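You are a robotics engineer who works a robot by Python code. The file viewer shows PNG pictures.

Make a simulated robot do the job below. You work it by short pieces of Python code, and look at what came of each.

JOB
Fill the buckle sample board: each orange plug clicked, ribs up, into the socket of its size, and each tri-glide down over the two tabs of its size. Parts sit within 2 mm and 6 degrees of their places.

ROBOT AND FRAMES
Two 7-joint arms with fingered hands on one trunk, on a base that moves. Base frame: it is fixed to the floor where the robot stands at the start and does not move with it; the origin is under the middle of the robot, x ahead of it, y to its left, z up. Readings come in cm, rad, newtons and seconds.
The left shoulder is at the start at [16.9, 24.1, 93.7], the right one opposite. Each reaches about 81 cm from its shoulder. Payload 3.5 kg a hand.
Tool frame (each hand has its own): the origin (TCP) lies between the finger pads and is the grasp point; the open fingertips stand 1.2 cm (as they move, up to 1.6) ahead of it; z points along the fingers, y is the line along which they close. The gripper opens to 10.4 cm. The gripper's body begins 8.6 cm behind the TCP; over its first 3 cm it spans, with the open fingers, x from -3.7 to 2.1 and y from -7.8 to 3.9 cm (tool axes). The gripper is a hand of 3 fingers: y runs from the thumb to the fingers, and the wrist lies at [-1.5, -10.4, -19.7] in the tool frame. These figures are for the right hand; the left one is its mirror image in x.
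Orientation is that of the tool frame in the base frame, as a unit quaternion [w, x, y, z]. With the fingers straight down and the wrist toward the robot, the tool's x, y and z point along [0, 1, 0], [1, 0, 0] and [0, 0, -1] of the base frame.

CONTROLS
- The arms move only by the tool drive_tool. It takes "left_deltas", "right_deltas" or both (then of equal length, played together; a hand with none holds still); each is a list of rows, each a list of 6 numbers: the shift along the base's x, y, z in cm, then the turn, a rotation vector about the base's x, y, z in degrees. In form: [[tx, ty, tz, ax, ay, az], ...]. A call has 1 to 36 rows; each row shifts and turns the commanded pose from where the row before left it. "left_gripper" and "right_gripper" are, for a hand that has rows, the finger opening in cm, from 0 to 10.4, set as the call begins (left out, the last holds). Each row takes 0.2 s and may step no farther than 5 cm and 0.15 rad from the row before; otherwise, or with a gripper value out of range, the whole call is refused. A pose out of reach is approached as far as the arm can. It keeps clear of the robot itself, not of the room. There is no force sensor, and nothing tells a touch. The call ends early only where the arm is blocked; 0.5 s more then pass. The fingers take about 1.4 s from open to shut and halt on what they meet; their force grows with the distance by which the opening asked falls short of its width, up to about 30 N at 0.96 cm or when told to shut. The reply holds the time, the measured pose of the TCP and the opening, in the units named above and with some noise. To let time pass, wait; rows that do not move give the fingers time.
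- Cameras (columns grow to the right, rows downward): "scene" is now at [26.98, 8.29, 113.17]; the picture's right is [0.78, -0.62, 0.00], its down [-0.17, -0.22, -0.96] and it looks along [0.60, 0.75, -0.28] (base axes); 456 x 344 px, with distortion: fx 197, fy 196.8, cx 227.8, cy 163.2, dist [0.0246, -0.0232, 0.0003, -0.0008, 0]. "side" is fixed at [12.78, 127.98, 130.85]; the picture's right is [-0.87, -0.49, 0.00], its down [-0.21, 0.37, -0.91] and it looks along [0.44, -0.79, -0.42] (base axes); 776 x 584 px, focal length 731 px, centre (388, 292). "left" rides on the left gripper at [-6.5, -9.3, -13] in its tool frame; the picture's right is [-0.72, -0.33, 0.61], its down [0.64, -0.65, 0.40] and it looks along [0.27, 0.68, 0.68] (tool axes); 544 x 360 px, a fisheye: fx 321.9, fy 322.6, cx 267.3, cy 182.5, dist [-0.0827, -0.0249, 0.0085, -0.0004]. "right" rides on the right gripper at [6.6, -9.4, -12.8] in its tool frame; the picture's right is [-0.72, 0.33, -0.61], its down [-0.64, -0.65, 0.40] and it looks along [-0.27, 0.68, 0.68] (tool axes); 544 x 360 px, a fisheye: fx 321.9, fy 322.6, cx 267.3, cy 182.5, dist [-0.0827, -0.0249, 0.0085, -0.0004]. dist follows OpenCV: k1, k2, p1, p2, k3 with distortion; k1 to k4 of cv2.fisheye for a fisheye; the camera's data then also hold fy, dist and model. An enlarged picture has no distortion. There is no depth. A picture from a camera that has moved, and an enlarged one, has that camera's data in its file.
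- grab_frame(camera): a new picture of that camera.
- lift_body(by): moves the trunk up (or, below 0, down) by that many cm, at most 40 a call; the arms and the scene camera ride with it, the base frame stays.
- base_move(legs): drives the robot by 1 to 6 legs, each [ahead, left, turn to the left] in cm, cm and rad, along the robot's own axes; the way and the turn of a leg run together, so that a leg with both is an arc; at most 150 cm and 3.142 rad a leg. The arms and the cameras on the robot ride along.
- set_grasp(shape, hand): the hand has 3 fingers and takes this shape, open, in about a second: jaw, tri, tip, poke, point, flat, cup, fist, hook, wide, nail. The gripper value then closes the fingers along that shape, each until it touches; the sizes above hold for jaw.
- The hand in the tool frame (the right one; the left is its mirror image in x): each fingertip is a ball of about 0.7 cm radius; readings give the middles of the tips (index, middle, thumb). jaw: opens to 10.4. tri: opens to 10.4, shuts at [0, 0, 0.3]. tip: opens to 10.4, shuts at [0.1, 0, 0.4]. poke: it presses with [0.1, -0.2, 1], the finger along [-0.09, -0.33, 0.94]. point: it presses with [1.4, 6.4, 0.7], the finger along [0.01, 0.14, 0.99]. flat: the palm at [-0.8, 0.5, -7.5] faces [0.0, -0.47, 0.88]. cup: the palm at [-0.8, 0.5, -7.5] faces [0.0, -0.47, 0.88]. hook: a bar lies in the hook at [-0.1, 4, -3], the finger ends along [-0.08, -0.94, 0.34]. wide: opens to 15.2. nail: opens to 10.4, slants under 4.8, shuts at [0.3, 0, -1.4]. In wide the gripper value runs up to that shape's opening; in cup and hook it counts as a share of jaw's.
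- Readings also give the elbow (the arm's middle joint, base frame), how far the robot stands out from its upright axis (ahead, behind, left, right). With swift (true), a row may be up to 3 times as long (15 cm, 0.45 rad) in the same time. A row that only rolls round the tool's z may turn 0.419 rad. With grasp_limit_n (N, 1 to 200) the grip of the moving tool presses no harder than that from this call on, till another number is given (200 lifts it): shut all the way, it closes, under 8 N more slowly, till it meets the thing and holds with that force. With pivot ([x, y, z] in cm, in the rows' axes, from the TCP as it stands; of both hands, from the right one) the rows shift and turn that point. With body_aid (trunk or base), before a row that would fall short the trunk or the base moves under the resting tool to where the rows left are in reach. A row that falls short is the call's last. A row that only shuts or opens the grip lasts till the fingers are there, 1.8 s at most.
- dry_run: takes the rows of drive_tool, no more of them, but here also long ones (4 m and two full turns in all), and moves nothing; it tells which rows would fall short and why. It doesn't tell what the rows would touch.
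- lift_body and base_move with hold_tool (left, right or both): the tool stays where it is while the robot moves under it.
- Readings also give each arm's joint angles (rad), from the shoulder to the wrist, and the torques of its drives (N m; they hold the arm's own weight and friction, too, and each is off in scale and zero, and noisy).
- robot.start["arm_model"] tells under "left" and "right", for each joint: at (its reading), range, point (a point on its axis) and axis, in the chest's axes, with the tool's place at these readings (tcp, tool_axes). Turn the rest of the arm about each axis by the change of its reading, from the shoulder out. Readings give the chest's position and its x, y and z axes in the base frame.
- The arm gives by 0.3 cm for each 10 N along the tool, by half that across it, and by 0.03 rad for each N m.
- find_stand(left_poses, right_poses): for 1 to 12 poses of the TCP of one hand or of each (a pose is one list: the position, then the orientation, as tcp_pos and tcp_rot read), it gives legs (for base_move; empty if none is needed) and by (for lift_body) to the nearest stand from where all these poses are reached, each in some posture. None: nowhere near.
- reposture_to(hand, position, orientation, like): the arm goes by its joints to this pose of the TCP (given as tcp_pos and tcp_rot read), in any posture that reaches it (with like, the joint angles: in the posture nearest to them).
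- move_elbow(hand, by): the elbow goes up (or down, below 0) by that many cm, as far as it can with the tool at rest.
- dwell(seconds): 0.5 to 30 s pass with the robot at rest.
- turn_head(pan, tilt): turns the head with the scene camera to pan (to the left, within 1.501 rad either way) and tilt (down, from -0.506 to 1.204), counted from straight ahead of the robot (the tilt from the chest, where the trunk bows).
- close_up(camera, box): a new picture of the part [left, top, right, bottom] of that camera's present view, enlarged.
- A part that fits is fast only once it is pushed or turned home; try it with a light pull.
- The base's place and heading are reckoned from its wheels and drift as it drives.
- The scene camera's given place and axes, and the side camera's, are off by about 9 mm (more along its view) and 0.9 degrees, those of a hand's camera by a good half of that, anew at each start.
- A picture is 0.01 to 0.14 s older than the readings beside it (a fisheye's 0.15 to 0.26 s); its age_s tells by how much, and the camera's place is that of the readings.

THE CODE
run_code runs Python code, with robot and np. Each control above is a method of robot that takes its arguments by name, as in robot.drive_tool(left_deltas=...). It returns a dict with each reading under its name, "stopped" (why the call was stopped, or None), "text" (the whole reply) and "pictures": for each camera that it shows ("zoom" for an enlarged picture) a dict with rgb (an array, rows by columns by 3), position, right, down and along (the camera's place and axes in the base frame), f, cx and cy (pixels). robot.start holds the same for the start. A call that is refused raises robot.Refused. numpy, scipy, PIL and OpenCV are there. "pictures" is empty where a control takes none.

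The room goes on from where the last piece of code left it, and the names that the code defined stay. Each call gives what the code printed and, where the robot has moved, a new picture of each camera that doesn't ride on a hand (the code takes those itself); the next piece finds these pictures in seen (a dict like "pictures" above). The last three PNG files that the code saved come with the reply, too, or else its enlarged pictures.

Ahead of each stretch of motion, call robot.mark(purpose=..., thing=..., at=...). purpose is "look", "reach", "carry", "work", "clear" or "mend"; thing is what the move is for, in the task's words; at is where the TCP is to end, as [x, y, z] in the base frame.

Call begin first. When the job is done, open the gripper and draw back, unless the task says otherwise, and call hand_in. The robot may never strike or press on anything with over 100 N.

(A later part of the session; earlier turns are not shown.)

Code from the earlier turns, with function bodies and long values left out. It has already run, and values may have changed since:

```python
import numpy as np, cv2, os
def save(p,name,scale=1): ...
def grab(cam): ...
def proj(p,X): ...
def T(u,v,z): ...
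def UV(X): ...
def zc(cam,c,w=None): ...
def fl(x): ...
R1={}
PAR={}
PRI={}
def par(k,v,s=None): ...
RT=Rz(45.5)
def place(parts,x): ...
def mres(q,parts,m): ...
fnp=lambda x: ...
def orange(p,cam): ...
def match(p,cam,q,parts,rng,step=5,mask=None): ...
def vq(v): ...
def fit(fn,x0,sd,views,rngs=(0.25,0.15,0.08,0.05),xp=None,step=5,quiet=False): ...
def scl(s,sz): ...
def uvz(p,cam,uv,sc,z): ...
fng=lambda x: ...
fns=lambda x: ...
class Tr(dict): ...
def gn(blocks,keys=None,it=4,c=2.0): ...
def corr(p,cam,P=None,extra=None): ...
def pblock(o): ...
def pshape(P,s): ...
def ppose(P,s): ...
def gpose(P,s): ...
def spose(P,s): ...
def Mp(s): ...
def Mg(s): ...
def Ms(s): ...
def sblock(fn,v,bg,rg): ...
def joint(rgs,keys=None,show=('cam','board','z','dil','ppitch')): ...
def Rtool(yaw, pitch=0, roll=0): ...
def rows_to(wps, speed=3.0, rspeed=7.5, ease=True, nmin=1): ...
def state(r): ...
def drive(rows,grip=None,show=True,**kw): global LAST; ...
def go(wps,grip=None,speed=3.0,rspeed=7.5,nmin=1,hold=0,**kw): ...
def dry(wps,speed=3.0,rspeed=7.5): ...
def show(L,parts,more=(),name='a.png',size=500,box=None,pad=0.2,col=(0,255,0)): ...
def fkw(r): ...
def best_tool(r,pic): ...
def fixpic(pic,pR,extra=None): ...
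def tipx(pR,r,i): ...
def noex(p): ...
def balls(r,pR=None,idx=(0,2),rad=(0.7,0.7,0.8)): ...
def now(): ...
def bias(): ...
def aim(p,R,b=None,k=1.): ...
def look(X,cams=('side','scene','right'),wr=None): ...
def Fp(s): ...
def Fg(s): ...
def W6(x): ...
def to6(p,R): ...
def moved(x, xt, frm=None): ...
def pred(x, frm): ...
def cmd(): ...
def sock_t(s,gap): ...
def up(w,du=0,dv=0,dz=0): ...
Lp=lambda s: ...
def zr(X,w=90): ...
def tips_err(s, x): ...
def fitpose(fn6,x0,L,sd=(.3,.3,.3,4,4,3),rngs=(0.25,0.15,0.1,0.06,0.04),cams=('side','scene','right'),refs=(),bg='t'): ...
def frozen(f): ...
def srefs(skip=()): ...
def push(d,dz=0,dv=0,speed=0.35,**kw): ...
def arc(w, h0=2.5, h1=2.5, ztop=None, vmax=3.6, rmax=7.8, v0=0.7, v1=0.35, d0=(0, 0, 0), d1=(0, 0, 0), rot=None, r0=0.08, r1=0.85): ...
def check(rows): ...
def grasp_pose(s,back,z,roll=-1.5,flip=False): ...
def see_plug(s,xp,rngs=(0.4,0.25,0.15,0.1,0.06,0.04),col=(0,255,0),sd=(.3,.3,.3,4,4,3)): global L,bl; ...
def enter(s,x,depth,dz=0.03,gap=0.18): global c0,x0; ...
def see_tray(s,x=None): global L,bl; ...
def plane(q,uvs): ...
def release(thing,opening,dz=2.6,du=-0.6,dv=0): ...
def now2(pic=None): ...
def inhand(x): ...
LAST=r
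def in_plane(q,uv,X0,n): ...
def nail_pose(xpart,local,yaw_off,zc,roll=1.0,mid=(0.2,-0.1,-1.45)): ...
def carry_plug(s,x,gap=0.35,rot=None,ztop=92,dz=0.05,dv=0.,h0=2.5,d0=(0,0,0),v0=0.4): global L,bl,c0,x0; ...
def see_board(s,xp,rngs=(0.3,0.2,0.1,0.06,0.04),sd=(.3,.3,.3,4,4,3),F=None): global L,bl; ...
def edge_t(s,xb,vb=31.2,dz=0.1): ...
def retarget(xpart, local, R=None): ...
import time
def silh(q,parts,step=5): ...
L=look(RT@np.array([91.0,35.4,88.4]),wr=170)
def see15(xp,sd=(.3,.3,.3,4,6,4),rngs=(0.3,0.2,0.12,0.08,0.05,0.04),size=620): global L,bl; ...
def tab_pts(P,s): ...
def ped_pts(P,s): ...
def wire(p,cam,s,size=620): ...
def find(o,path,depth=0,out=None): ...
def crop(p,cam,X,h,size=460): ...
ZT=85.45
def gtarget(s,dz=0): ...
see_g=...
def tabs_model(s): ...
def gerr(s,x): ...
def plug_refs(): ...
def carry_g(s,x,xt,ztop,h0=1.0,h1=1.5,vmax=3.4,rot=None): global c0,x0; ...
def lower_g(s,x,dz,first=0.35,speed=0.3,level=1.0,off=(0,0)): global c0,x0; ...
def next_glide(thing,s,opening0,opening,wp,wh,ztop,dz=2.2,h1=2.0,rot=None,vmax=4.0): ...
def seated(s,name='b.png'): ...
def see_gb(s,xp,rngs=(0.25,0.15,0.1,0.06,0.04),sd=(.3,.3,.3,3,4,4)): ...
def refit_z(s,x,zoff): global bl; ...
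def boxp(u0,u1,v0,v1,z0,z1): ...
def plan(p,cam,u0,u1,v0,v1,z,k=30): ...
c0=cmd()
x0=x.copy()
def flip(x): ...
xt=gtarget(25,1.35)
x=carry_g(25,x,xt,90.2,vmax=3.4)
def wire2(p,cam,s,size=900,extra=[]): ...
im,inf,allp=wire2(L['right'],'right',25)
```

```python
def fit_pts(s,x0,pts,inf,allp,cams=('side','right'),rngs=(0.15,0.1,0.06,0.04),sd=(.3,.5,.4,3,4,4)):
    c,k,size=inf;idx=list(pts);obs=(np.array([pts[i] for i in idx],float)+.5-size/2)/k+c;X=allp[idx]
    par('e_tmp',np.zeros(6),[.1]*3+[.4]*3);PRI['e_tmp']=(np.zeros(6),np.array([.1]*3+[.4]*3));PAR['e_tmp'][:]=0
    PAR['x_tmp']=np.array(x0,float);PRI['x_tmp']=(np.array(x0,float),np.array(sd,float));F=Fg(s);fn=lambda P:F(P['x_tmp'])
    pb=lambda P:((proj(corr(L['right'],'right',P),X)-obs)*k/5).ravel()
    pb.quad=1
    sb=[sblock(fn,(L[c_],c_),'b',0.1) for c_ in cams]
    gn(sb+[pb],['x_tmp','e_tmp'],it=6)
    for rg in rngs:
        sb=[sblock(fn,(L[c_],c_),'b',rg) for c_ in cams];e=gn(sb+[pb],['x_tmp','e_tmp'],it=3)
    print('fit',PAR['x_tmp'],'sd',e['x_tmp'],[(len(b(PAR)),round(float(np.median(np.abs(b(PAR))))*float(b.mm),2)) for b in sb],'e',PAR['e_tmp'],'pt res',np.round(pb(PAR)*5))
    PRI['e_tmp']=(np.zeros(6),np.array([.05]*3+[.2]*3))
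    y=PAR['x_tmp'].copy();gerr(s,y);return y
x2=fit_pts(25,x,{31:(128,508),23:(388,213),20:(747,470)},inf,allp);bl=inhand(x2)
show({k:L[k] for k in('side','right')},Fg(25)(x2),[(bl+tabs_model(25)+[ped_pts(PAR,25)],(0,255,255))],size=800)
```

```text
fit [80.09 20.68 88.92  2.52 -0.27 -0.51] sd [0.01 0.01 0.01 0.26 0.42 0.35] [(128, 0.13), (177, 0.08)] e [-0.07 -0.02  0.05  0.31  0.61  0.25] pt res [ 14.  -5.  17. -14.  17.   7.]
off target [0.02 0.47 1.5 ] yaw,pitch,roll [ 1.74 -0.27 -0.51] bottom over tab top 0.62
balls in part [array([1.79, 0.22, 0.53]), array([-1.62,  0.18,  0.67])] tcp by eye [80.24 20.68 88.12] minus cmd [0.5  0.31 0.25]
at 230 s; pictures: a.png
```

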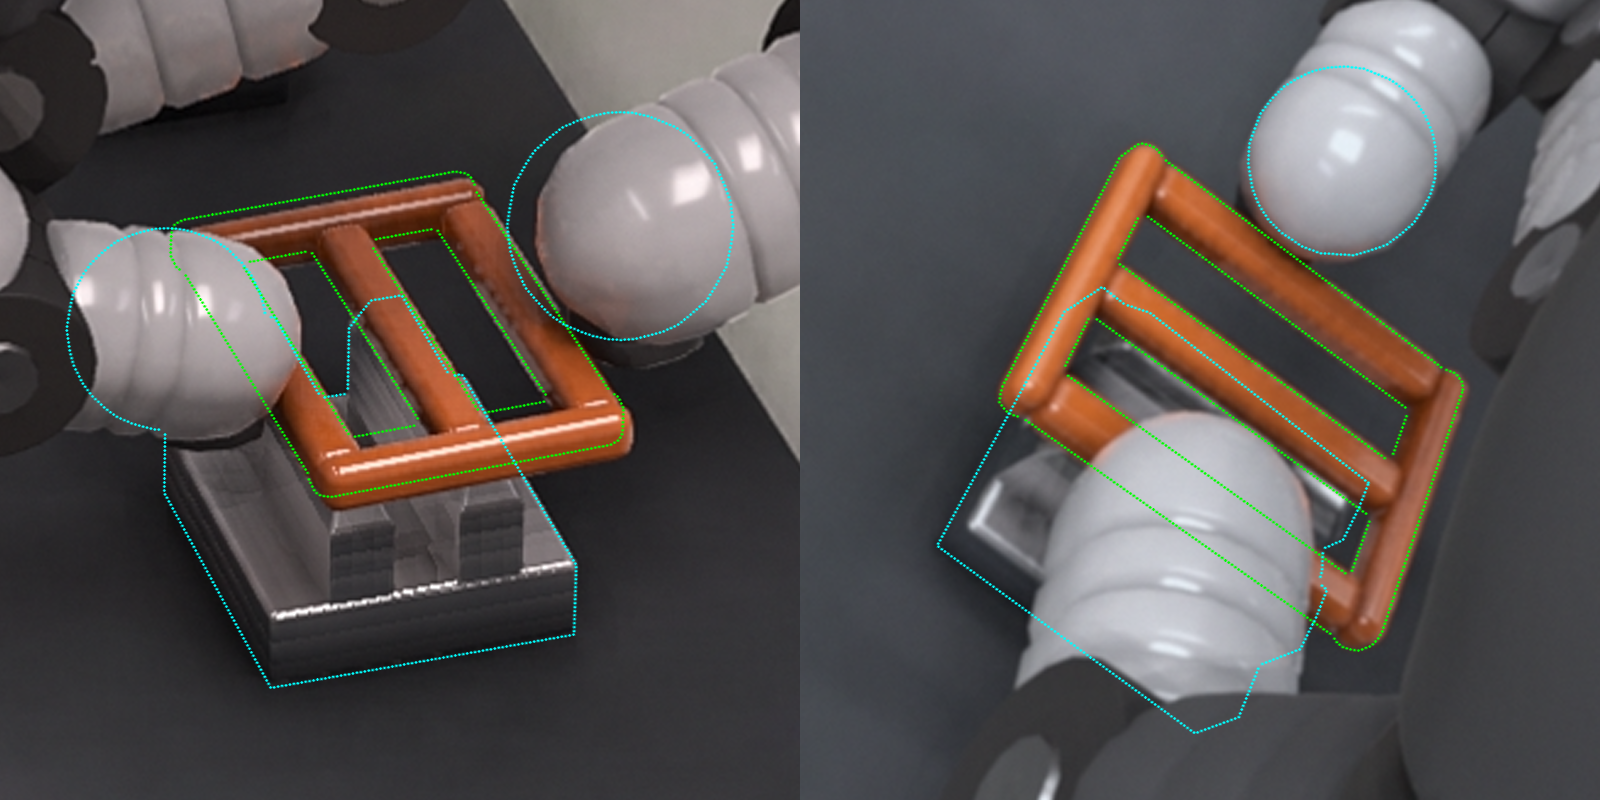

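```python
Lold=L;time.sleep(0.4)
L=look(RT@x[:3],wr=180,cams=('side','right'))
print([ (k,Lold[k].get('age_s'),L[k].get('age_s')) for k in L])
x=fitpose(Fg(25),x,L,bg='b',rngs=(0.25,0.15,0.1,0.06,0.04),cams=('side','right'));gerr(25,x);bl=inhand(x)
im,inf,allp=wire2(L['right'],'right',25);save(im,'a.png')
```

```text
[('side', 0.047, 0.047), ('right', 0.193, 0.193)]
fit [80.02 20.65 88.8   2.55 -0.16 -1.07] sd [0.02 0.06 0.04 0.23 0.33 0.2 ] [(151, 0.04), (182, 0.06)] e [ 0.    0.    0.01  0.06 -0.    0.01] h [0. 0. 0. 0. 0. 0.]
off target [-0.06  0.44  1.38] yaw,pitch,roll [ 1.77 -0.16 -1.07] bottom over tab top 0.5
balls in part [array([1.74, 0.28, 0.59]), array([-1.67,  0.21,  0.77])] tcp by eye [80.1  20.7  88.08] minus cmd [0.36 0.33 0.21]
at 230 s; pictures: a.png
```

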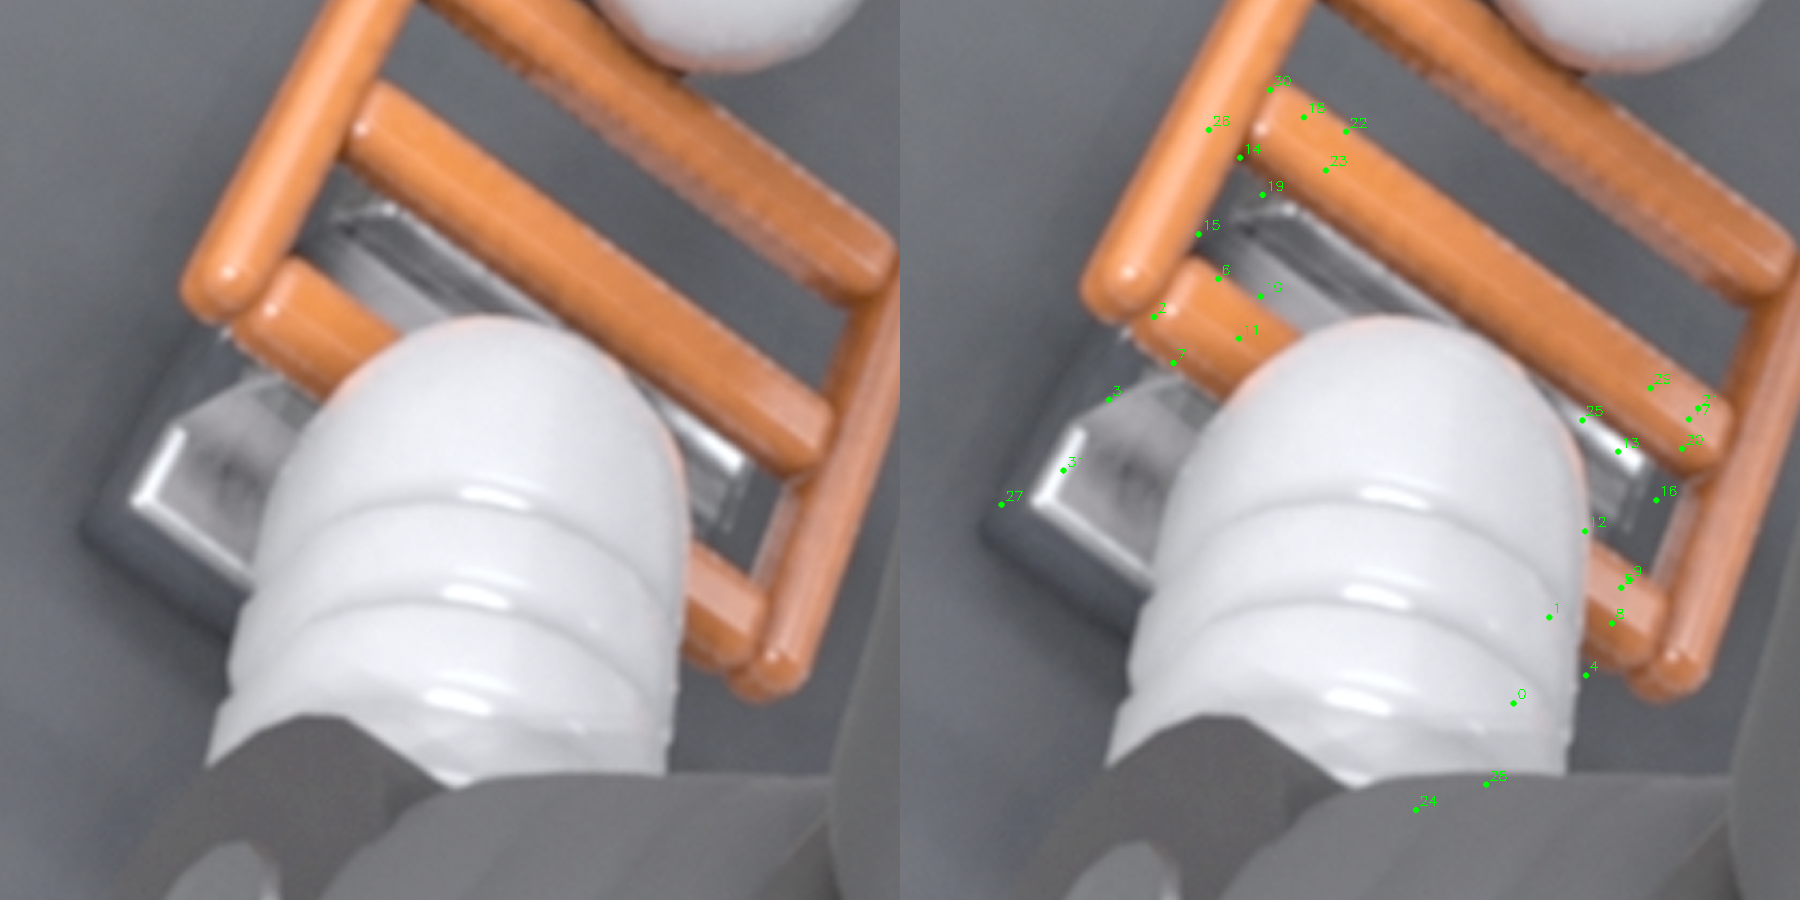

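```python
from scipy.optimize import least_squares
c,k,size=inf
pts={31:(131,502),23:(388,210),27:(80,532)}
obsP=(np.array(list(pts.values()),float)+.5-size/2)/k+c;XP=allp[list(pts)]
a_,b_=PAR['gs25'][:2];p_,R_=W6(x);GC=np.array([p_+R_@[i*a_,j*b_,0] for i in(-1,1) for j in(-1,1)])
qs=corr(L['side'],'side');qr=corr(L['right'],'right');oS=proj(qs,GC);oR=proj(qr,GC)
kr=qr['f']/((p_-qr['position'])@qr['along']);ks=qs['f']/((p_-qs['position'])@qs['along']);print(kr,ks,UV(qr['position']-p_),UV(qs['position']-p_))
e0=PAR['e_tmp'].copy()
def rs(v):
    PAR['e_tmp'][:]=v[3:];q=corr(L['right'],'right');Gd=GC+RT@v[:3]
    return np.r_[(proj(qs,Gd)-oS).ravel()/ks/0.03,(proj(q,Gd)-oR).ravel()/kr/0.03,(proj(q,XP)-obsP).ravel()/kr/0.03,v[3:6]/0.2,v[6:]/0.8]
so=least_squares(rs,np.zeros(9));print(so.x,np.round(rs(so.x)[:22]*0.03,2));PAR['e_tmp'][:]=e0
im2,inf2,_=wire2(L['side'],'side',25);save(im2,'a.png')
```

```text
53.04650069648414 57.44006591974511 [-8.72  5.   12.63] [20.46 60.48 42.74]
[ 0.06  0.08  0.09 -0.15 -0.01  0.11  0.4   0.72 -0.12] [-0.03 -0.03 -0.03 -0.03 -0.03 -0.03 -0.03 -0.03 -0.03  0.03 -0.05  0.   -0.04  0.01 -0.05 -0.01  0.06 -0.    0.1  -0.05  0.01  0.02]
at 230 s; pictures: a.png
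```

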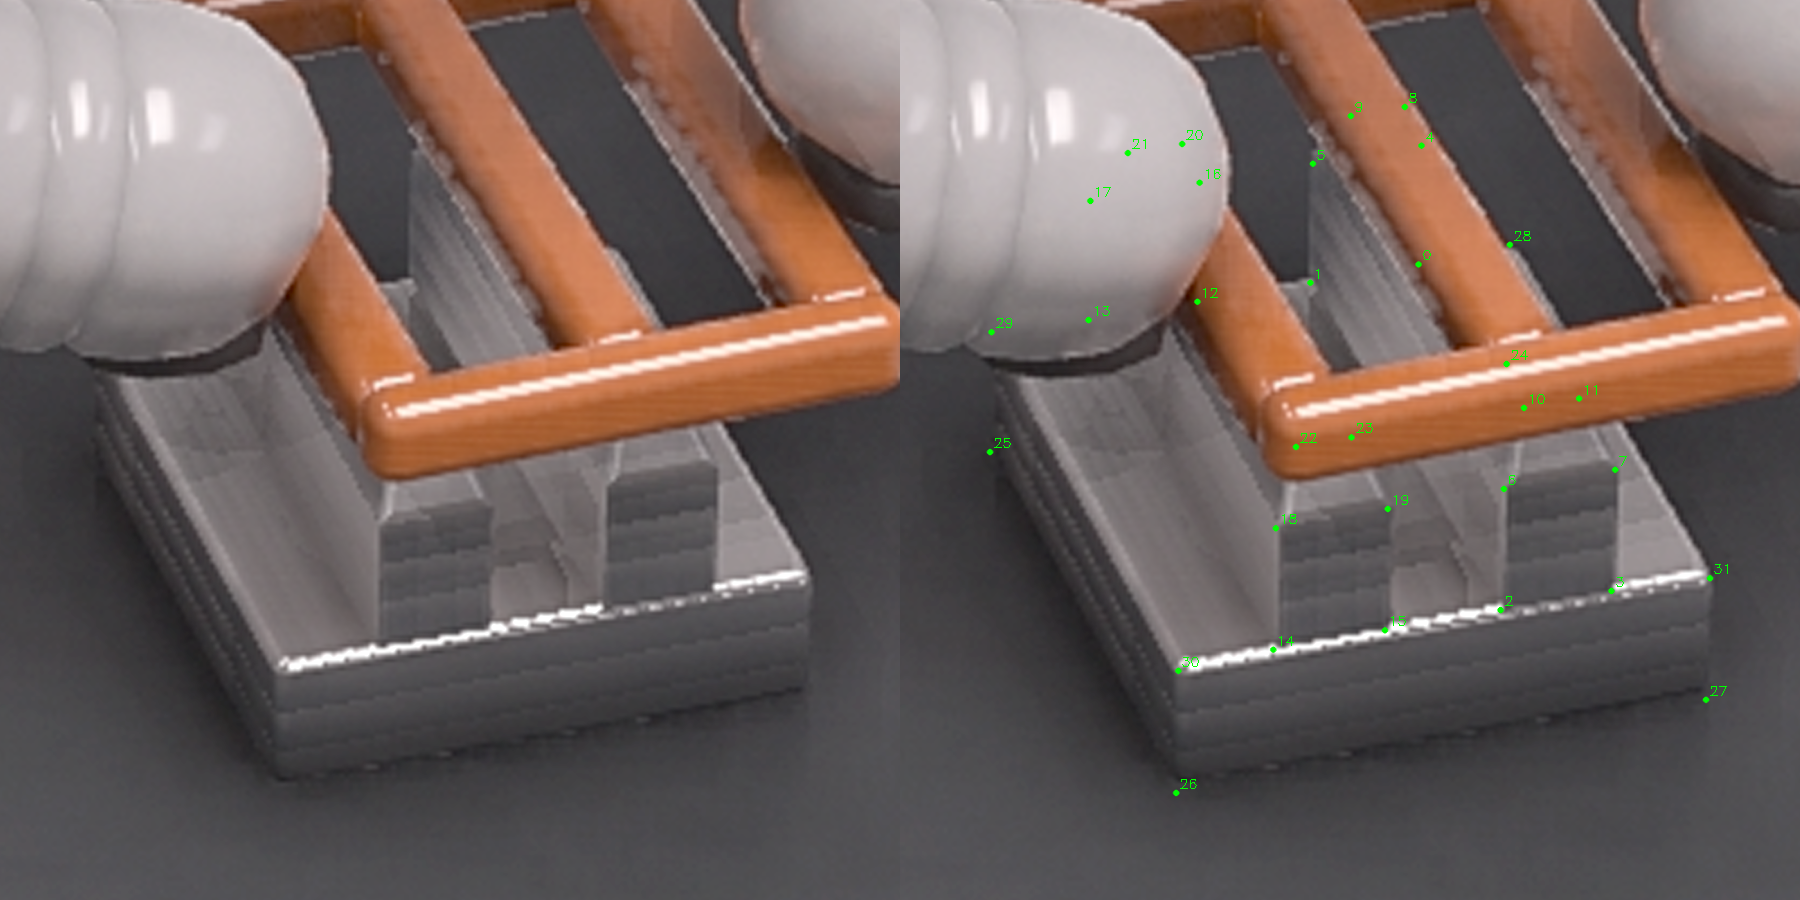

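```python
x[:3]+=[0.03,0.04,0.04]
def see_gb(s,xp,rngs=(0.25,0.15,0.1,0.06,0.04),sd=(.3,.3,.3,3,4,4)):
    x=see_g(s,xp,rngs=rngs,sd=sd,bg='b',more=tabs_model(s),cams=CAMS,size=800 if len(CAMS)==2 else 620);gerr(s,x);return x
CAMS=('side','right')
x=lower_g(25,x,0.9,first=0.5,level=0.7)
im,inf,allp=wire2(L['right'],'right',25);save(im,'b.png')
```

```text
t 230.8 stop None tcp [80.06 20.13 87.56] err [0.3  0.22 0.22] [-0.21 -0.19  0.22] open 1.7 tips [[0.32, 1.64, -1.31], [-0.93, -0.23, -5.39], [0.24, -1.77, -1.46]] 
 q [1.159, 0.424, -1.761, 1.792, 0.48, -1.634, 2.211] elbow [ 81.9   -6.63 115.81] tq [12.89, 0.35, 6.59, 2.05, -0.44, -0.07, -0.07] chest z 129.48
["right joints allow a turn about the tool's z of: [1.222, -6.283]"]
fit [80.   20.   88.26  0.61 -0.03 -0.59] sd [0.02 0.06 0.04 0.24 0.34 0.2 ] [(146, 0.06), (167, 0.08)] e [ 0.03 -0.03  0.05  0.24  0.06  0.02] h [0. 0. 0. 0. 0. 0.]
balls in part [array([1.7 , 0.3 , 0.64]), array([-1.71,  0.22,  0.79])] tcp by eye [80.06 20.08 87.57] minus cmd [0.3  0.17 0.23]
off target [-0.08 -0.2   0.84] yaw,pitch,roll [-0.17 -0.03 -0.59] bottom over tab top -0.04
at 231 s; pictures: scene, side, a.png, b.png
```

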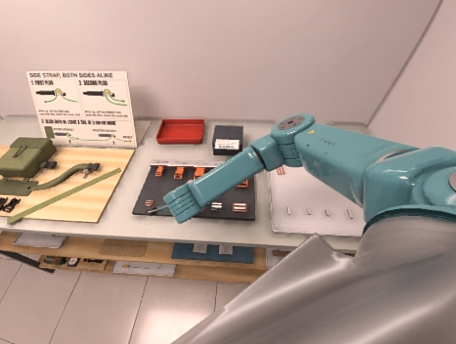

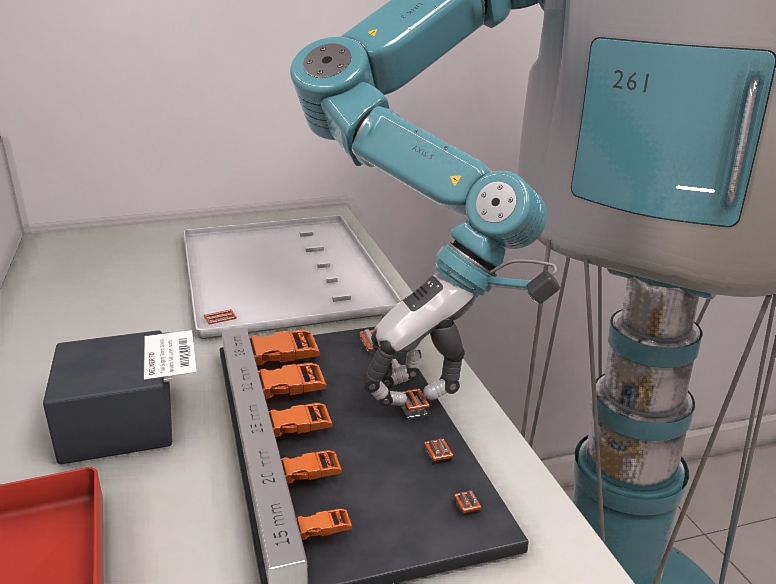

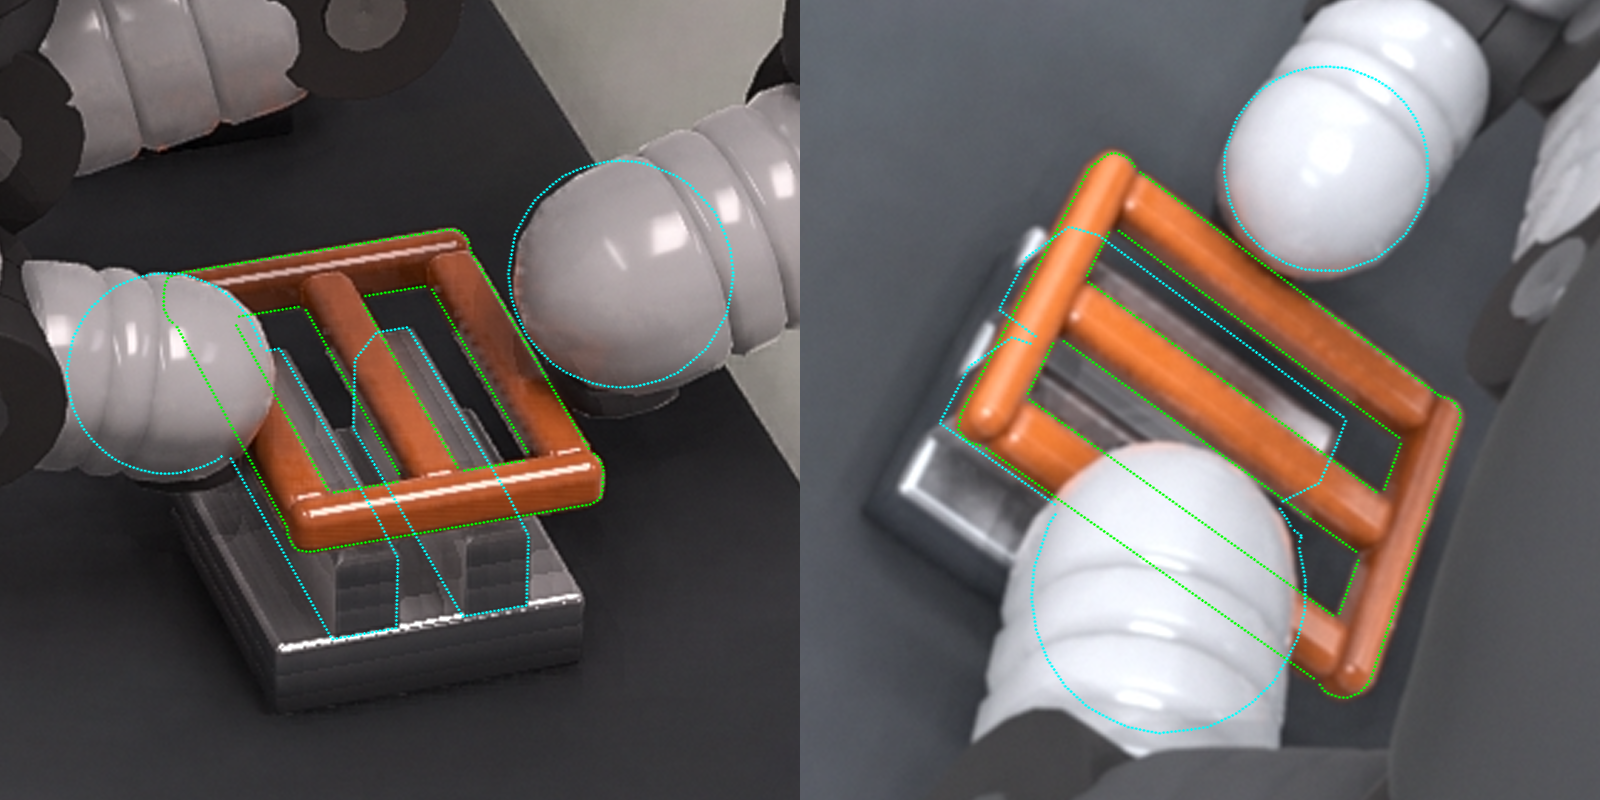

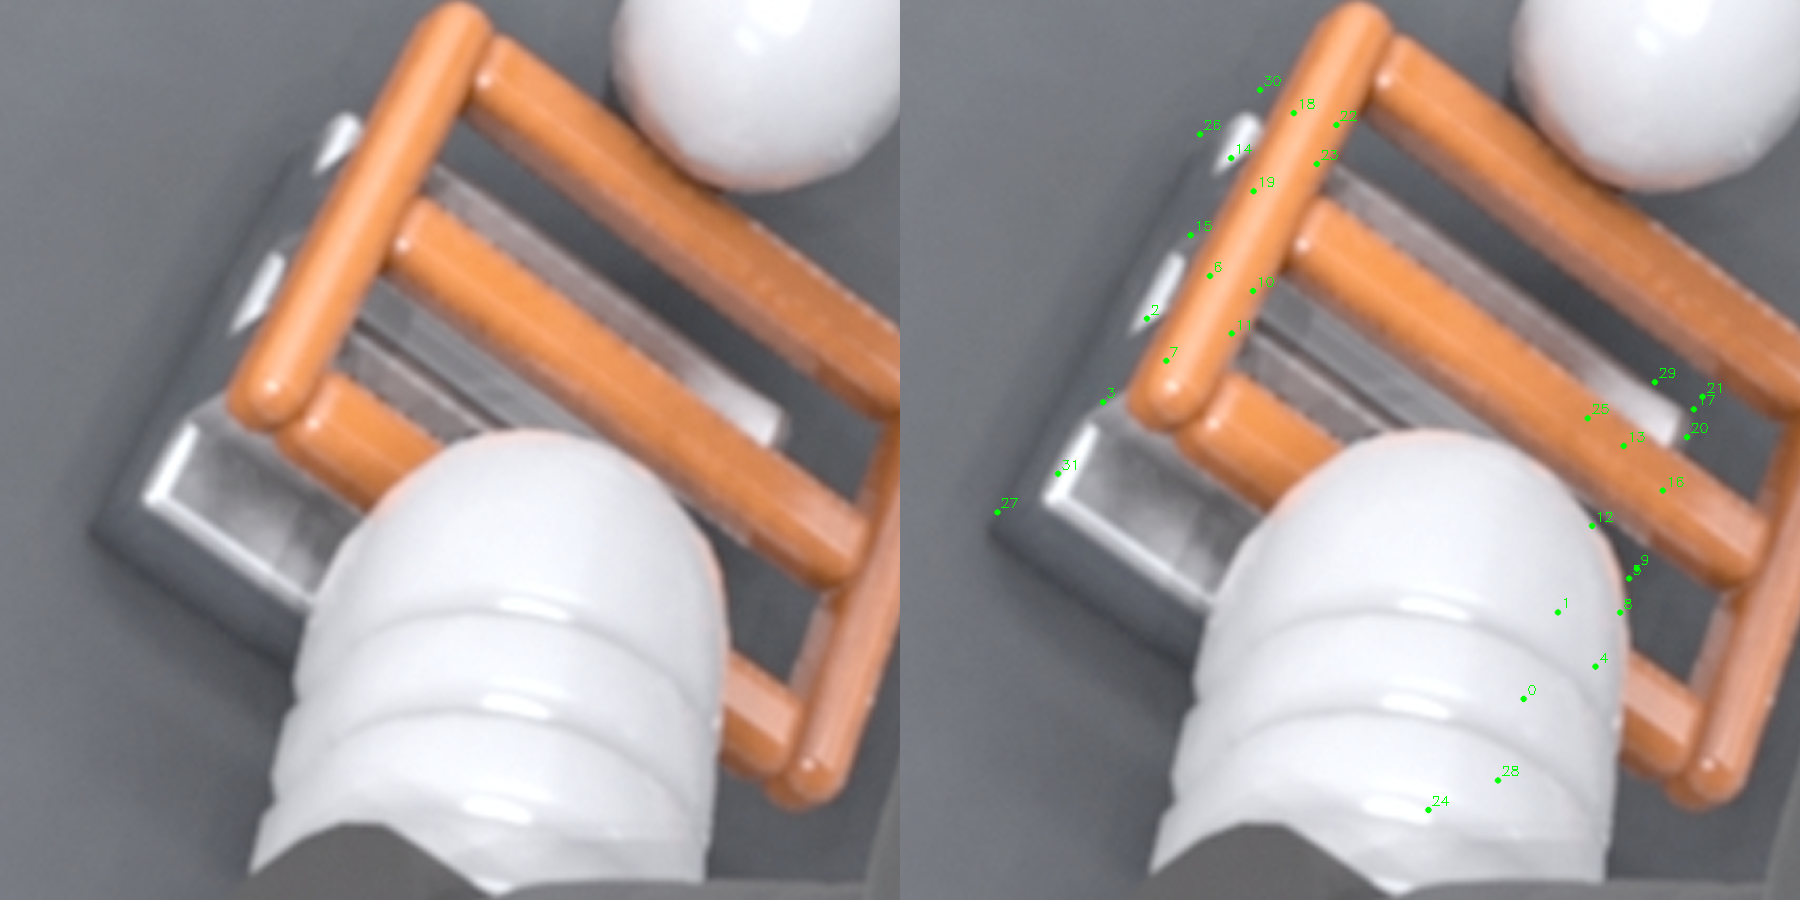

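```python
x[:3]+=[0.02,0.04,0.04]
c=cmd();c0=cmd();x0=x.copy()
drive(rows_to([up(c,0.06,0.17,-0.05),up(c,0.06,0.17,-0.45)],speed=0.2,ease=False))
x=see_gb(25,pred(x0,c0))
```

```text
t 231.9 stop None tcp [80.22 20.2  87.11] err [0.4  0.12 0.22] [-0.21 -0.19  0.22] open 1.7 tips [[0.34, 1.45, -1.25], [-0.93, -0.23, -5.39], [0.24, -1.77, -1.46]] 
 q [1.152, 0.415, -1.761, 1.77, 0.473, -1.621, 2.208] elbow [ 81.75  -6.43 115.43] tq [12.87, 0.11, 6.65, 2.15, -0.43, -0.07, -0.08] chest z 129.48
["right joints allow a turn about the tool's z of: [1.396, -6.283]"]
fit [80.09 20.24 87.8  -0.52  1.95 -5.71] sd [0.02 0.06 0.04 0.28 0.44 0.24] [(134, 0.14), (139, 0.09)] e [-0.04  0.01 -0.01 -0.03 -0.14  0.07] h [0. 0. 0. 0. 0. 0.]
balls in part [array([1.45, 0.28, 0.55]), array([-1.78,  0.11,  0.65])] tcp by eye [80.1  20.3  87.02] minus cmd [0.27 0.22 0.13]
off target [0.01 0.03 0.38] yaw,pitch,roll [-1.3   1.95 -5.71] bottom over tab top -0.5
at 232 s; pictures: scene, side, a.png
```

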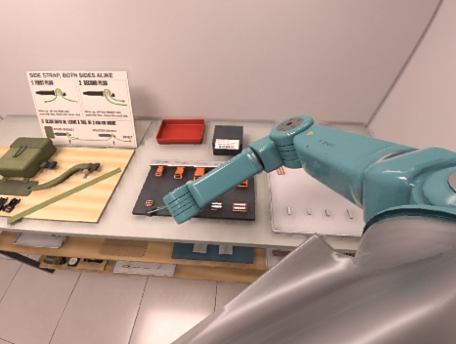

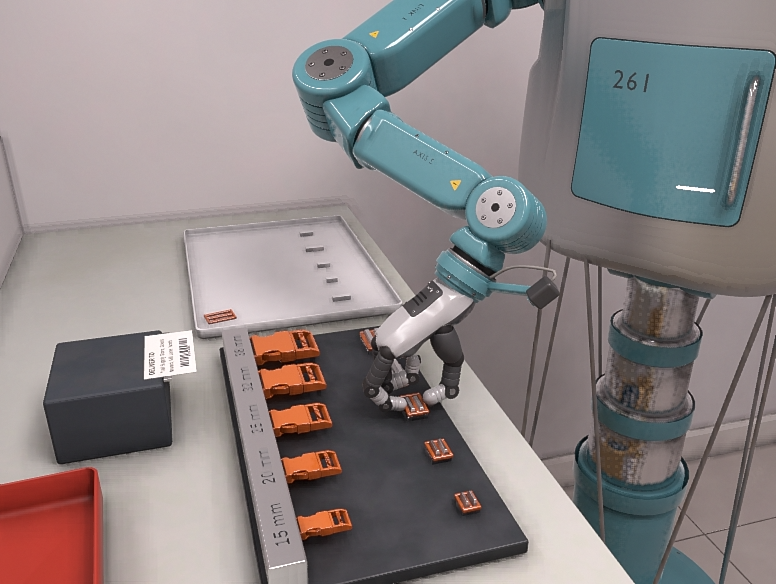

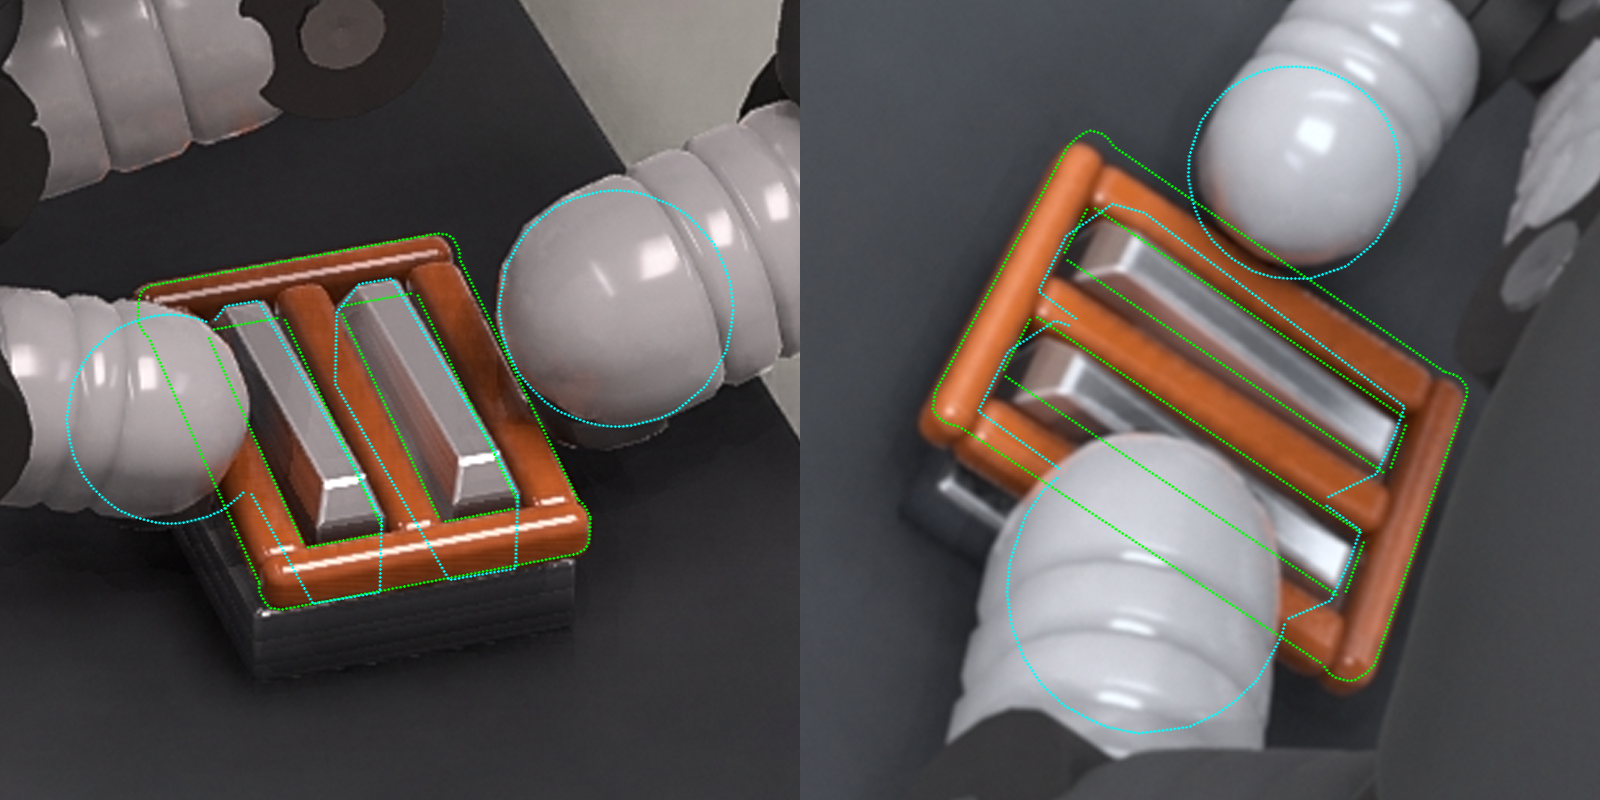

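```python
c=cmd();c0=cmd();x0=x.copy()
drive(rows_to([up(c,-0.02,-0.12,-0.08),up(c,-0.02,-0.12,-0.3)],speed=0.17,ease=False))
x=see_gb(25,pred(x0,c0))
```

```text
t 232.8 stop None tcp [80.2  20.23 86.72] err [0.39 0.27 0.13] [-0.17 -0.3   0.21] open 1.68 tips [[0.34, 1.45, -1.25], [-0.93, -0.23, -5.39], [0.24, -1.77, -1.46]] 
 q [1.145, 0.415, -1.765, 1.765, 0.466, -1.616, 2.21] elbow [ 81.8   -6.53 115.01] tq [12.47, -0.12, 6.25, 2.18, -0.45, -0.12, 0.0] chest z 129.48
["right joints allow a turn about the tool's z of: [1.396, -6.283]"]
fit [80.17 20.25 87.52  0.64  0.2  -0.05] sd [0.02 0.06 0.04 0.27 0.37 0.22] [(80, 0.04), (135, 0.28)] e [-0.   -0.02  0.06  0.11 -0.11  0.03] h [0. 0. 0. 0. 0. 0.]
balls in part [array([1.49, 0.28, 0.41]), array([-1.73,  0.18,  0.62])] tcp by eye [80.2  20.27 86.66] minus cmd [0.39 0.31 0.07]
off target [0.09 0.04 0.1 ] yaw,pitch,roll [-0.14  0.2  -0.05] bottom over tab top -0.78
at 233 s; pictures: scene, side, a.png
```

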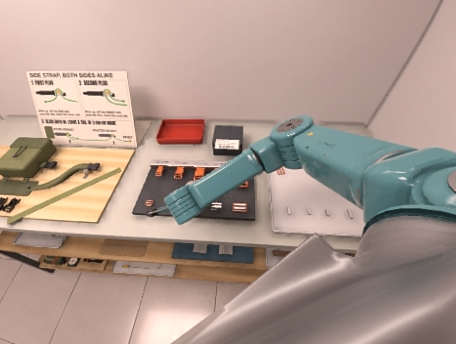

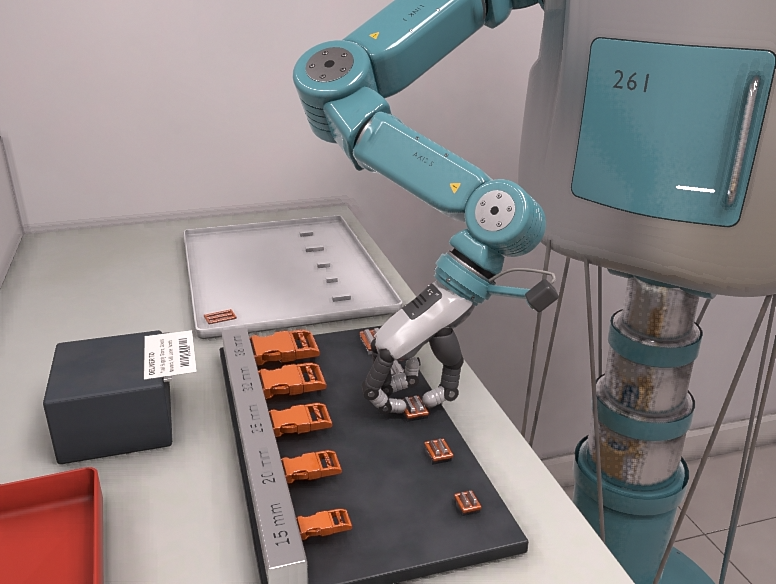

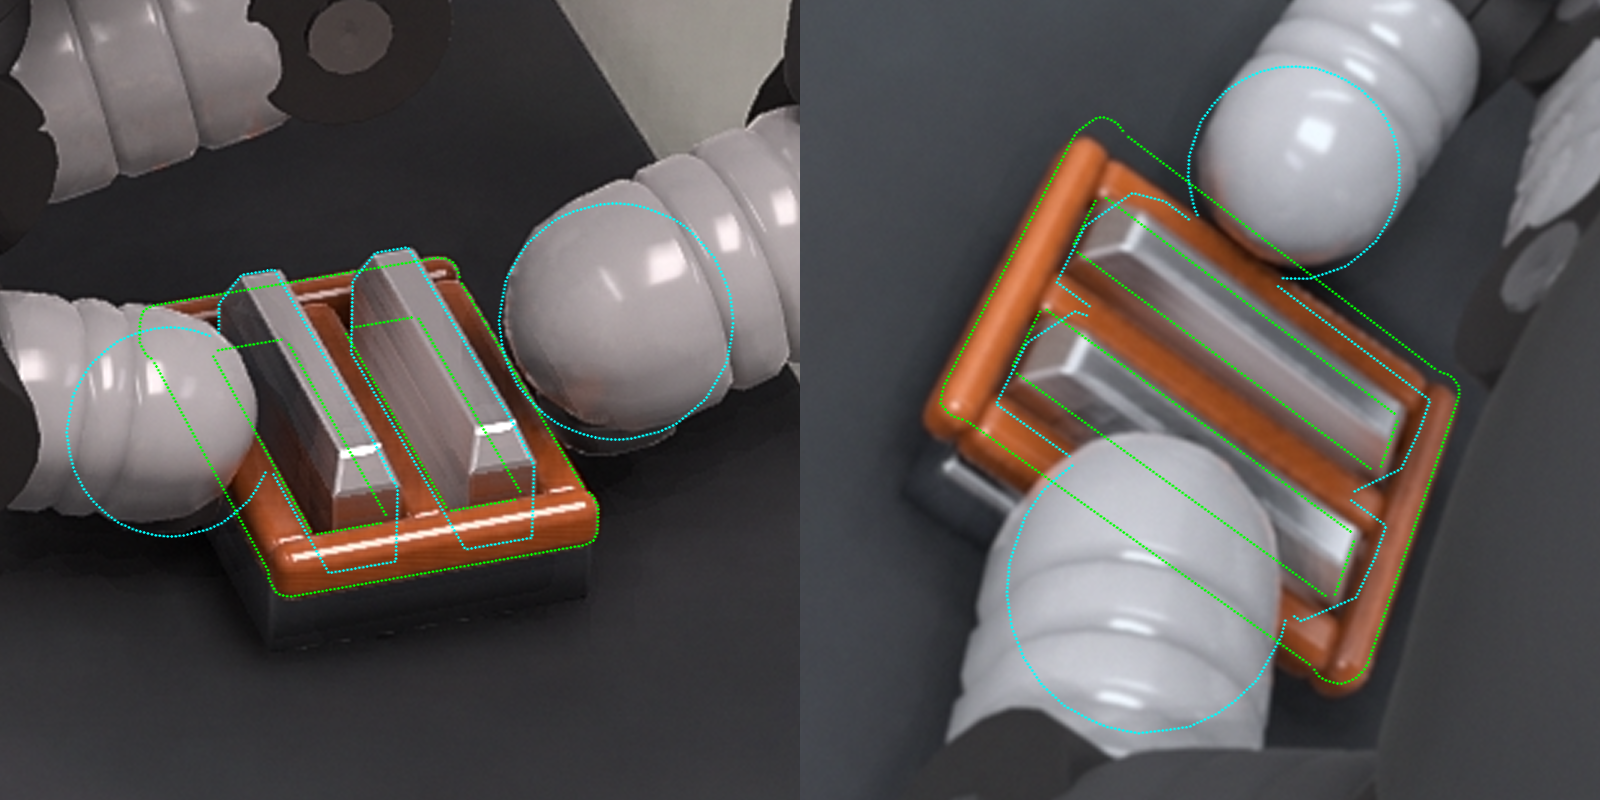

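```python
gs=grab('side');pR=now2();cen=pR[0]+pR[1]@np.array([0.3,0,-2.5])
zs=zc('side',proj(corr(gs,'side'),cen)[0],140)
def planeimg(p,cam,O,ex,ey,xr,yr,k=70):
    q=corr(p,cam);xs=np.arange(xr[0],xr[1],1/k);ys=np.arange(yr[1],yr[0],-1/k);XX,YY=np.meshgrid(xs,ys);P=O+XX.reshape(-1,1)*ex+YY.reshape(-1,1)*ey
    uv=proj(q,P).astype('f4')-0.5;im=cv2.remap(p['rgb'],uv[:,0].reshape(XX.shape),uv[:,1].reshape(XX.shape),cv2.INTER_CUBIC);im=np.clip(255*(im/255.)**0.65,0,255).astype('u1')
    for a in range(int(np.ceil(xr[0])),int(xr[1])+1):
        for b in range(int(np.ceil(yr[0])),int(yr[1])+1):
            cv2.circle(im,(int((a-xr[0])*k),int((yr[1]-b)*k)),2,(0,255,0),-1)
        cv2.putText(im,str(a),(int((a-xr[0])*k)-4,14),0,0.5,(0,255,0),1)
    for b in range(int(np.ceil(yr[0])),int(yr[1])+1): cv2.putText(im,str(b),(2,int((yr[1]-b)*k)+4),0,0.5,(0,255,0),1)
    return im
tp=np.array(LAST['right_fingertips']);print(tp)
O=pR[0]+pR[1]@np.array([0.45,0,-1.35])
save(planeimg(zs,'side',O,-pR[1][:,1],-pR[1][:,2],(-7,7),(-2,5),110),'a.png')
z1=zc('side',proj(corr(gs,'side'),T(98,-7,86))[0])
gh=grab('scene');z2=zc('scene',proj(corr(gh,'scene'),T(98,-7,86))[0])
save(np.hstack([plan(z1,'side',93,103,-14,-2,86.7,50),plan(z2,'scene',93,103,-14,-2,86.7,50),plan(R1['full'],'right',93,103,-14,-2,86.7,50)]),'b.png')
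```

```text
[[ 0.34  1.45 -1.25]
 [-0.93 -0.23 -5.39]
 [ 0.24 -1.77 -1.46]]
at 233 s; pictures: a.png, b.png
```

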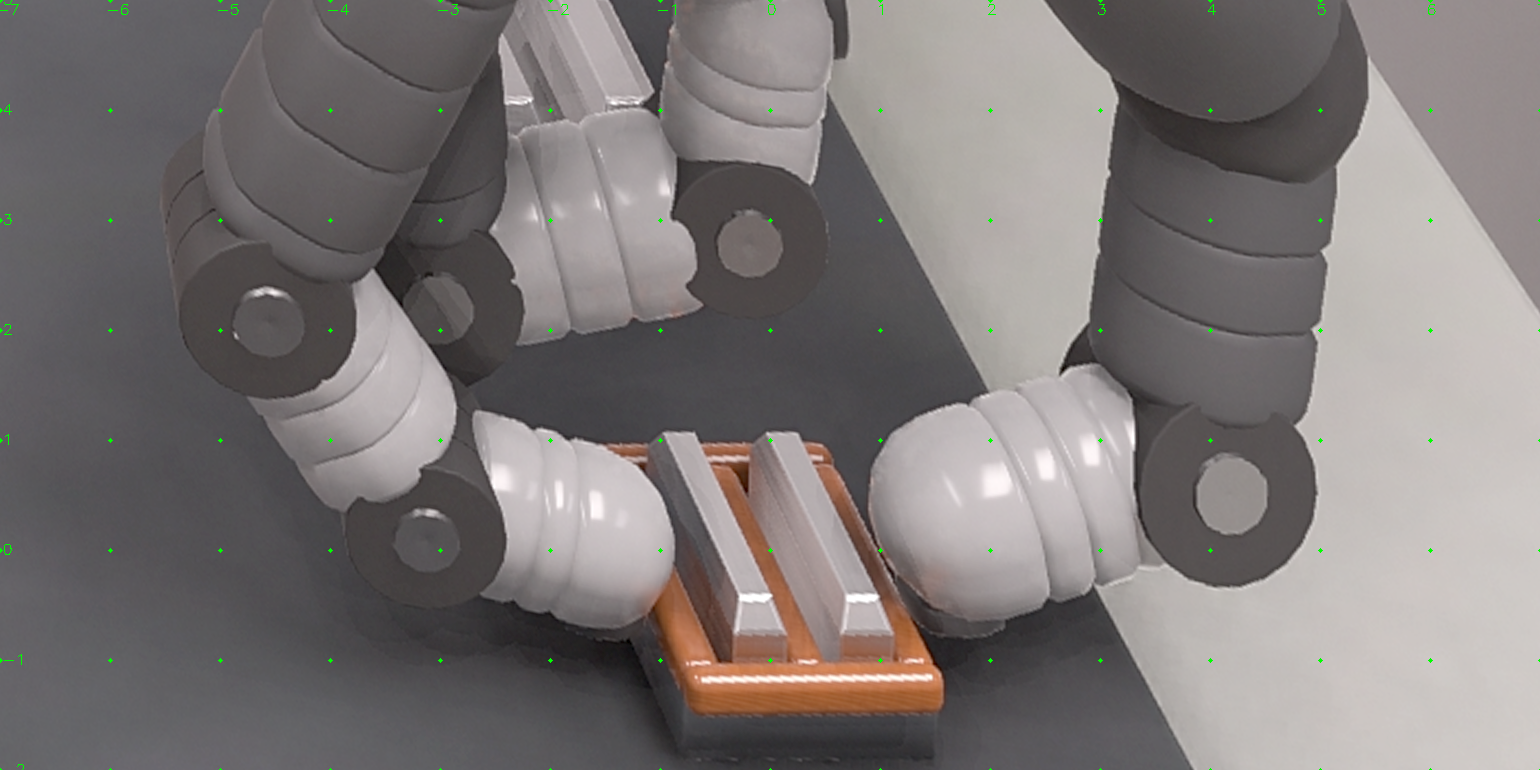

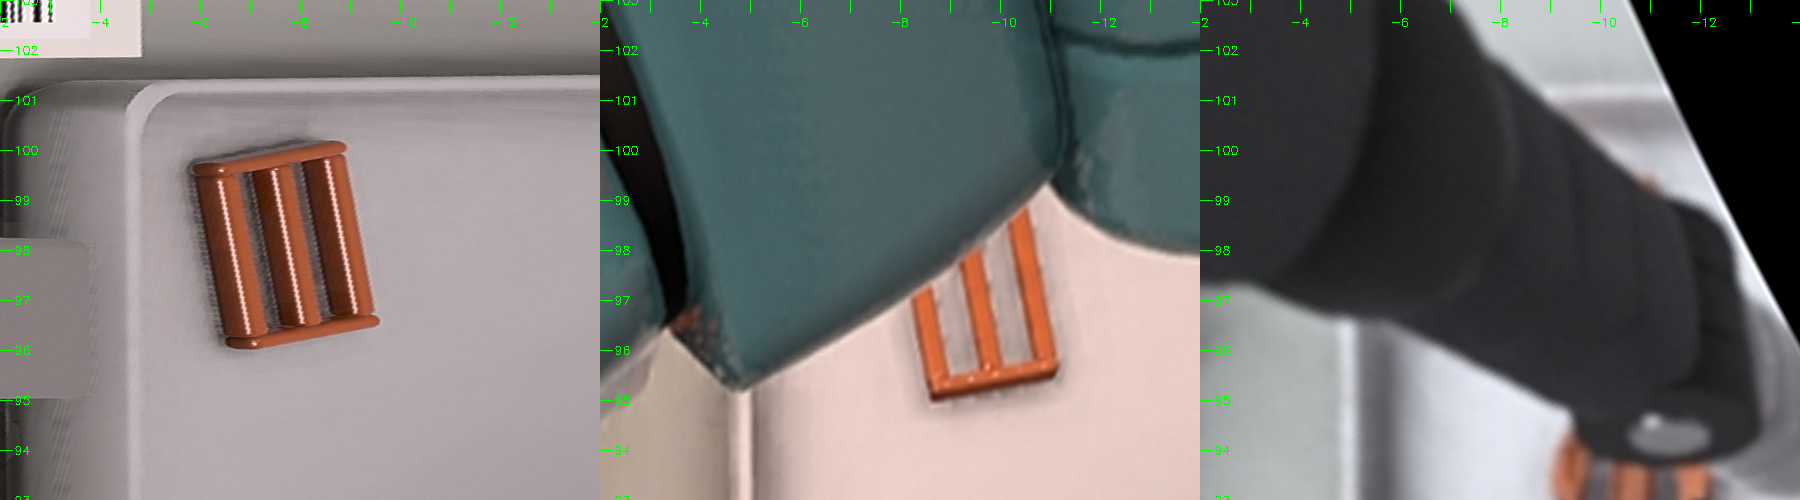

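```python
xg=gpose(PAR,32);print(xg)
wp=nail_pose(xg,(0.22,0,0),180,ZT+0.9,roll=1.0,mid=(0.25,0,-1.45));wh=up(wp,-0.33,-0.27,0.8);print(UV(wh[0]))
wall=boxp(93,101,-4.93,-4.6,ZT,86.68)
if next_glide('25 mm tri-glide',32,3.1,3.0,wp,wh,91.6,dz=2.4,h1=3.0,vmax=3.6):
    seated(25)
    x=see_g(32,xg,sd=(.05,.05,.02,1,.3,.3),cams=('side','scene','right'),more=[wall])
```

```text
[ 98.03  -9.79  85.65 -79.14   0.     0.  ]
[ 97.99 -10.25  85.7 ]
26 rows: every row is in reach
t 239.6 stop None tcp [ 98.39 -10.02  85.85] err [0.4  0.23 0.15] [0.   0.13 0.1 ] open 3.06 tips [[0.23, 2.22, -1.37], [-0.87, -0.43, -4.7], [0.15, -2.37, -1.52]] 
 q [1.232, 1.216, -1.894, 1.157, 2.592, -0.82, -1.782] elbow [ 82.1  -28.68 123.29] tq [9.62, 3.15, 5.63, -0.94, 0.27, -0.05, 0.0] chest z 129.39
["right joints allow a turn about the tool's z of: [0.698, -1.571]"]
fit [80.13 20.22 87.49  0.79  0.48  0.19] sd [0.01 0.03 0.03 0.27 0.39 0.21] [(87, 0.05), (116, 0.55)] e [0. 0. 0. 0. 0. 0.] h [-0.01  0.01 -0.01 -0.03 -0.01  0.  ]
off target [0.05 0.01 0.07] yaw,pitch,roll [0.01 0.48 0.19] bottom over tab top -0.81
fit [ 98.02  -9.77  85.64 -79.06  -0.12   0.02] sd [0.01 0.02 0.01 0.22 0.18 0.17] [(91, 0.07), (105, 0.08), (201, 0.08)] e [-0.03 -0.02  0.01  0.17 -0.09  0.06] h [-0.    0.    0.   -0.02 -0.    0.  ]
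balls in part [array([-2.11,  0.05,  1.45]), array([2.48, 0.13, 1.66])] tcp by eye [98.31 -9.84 85.75] minus cmd [0.32 0.41 0.05]
at 240 s; pictures: scene, side, b.png, a.png
```

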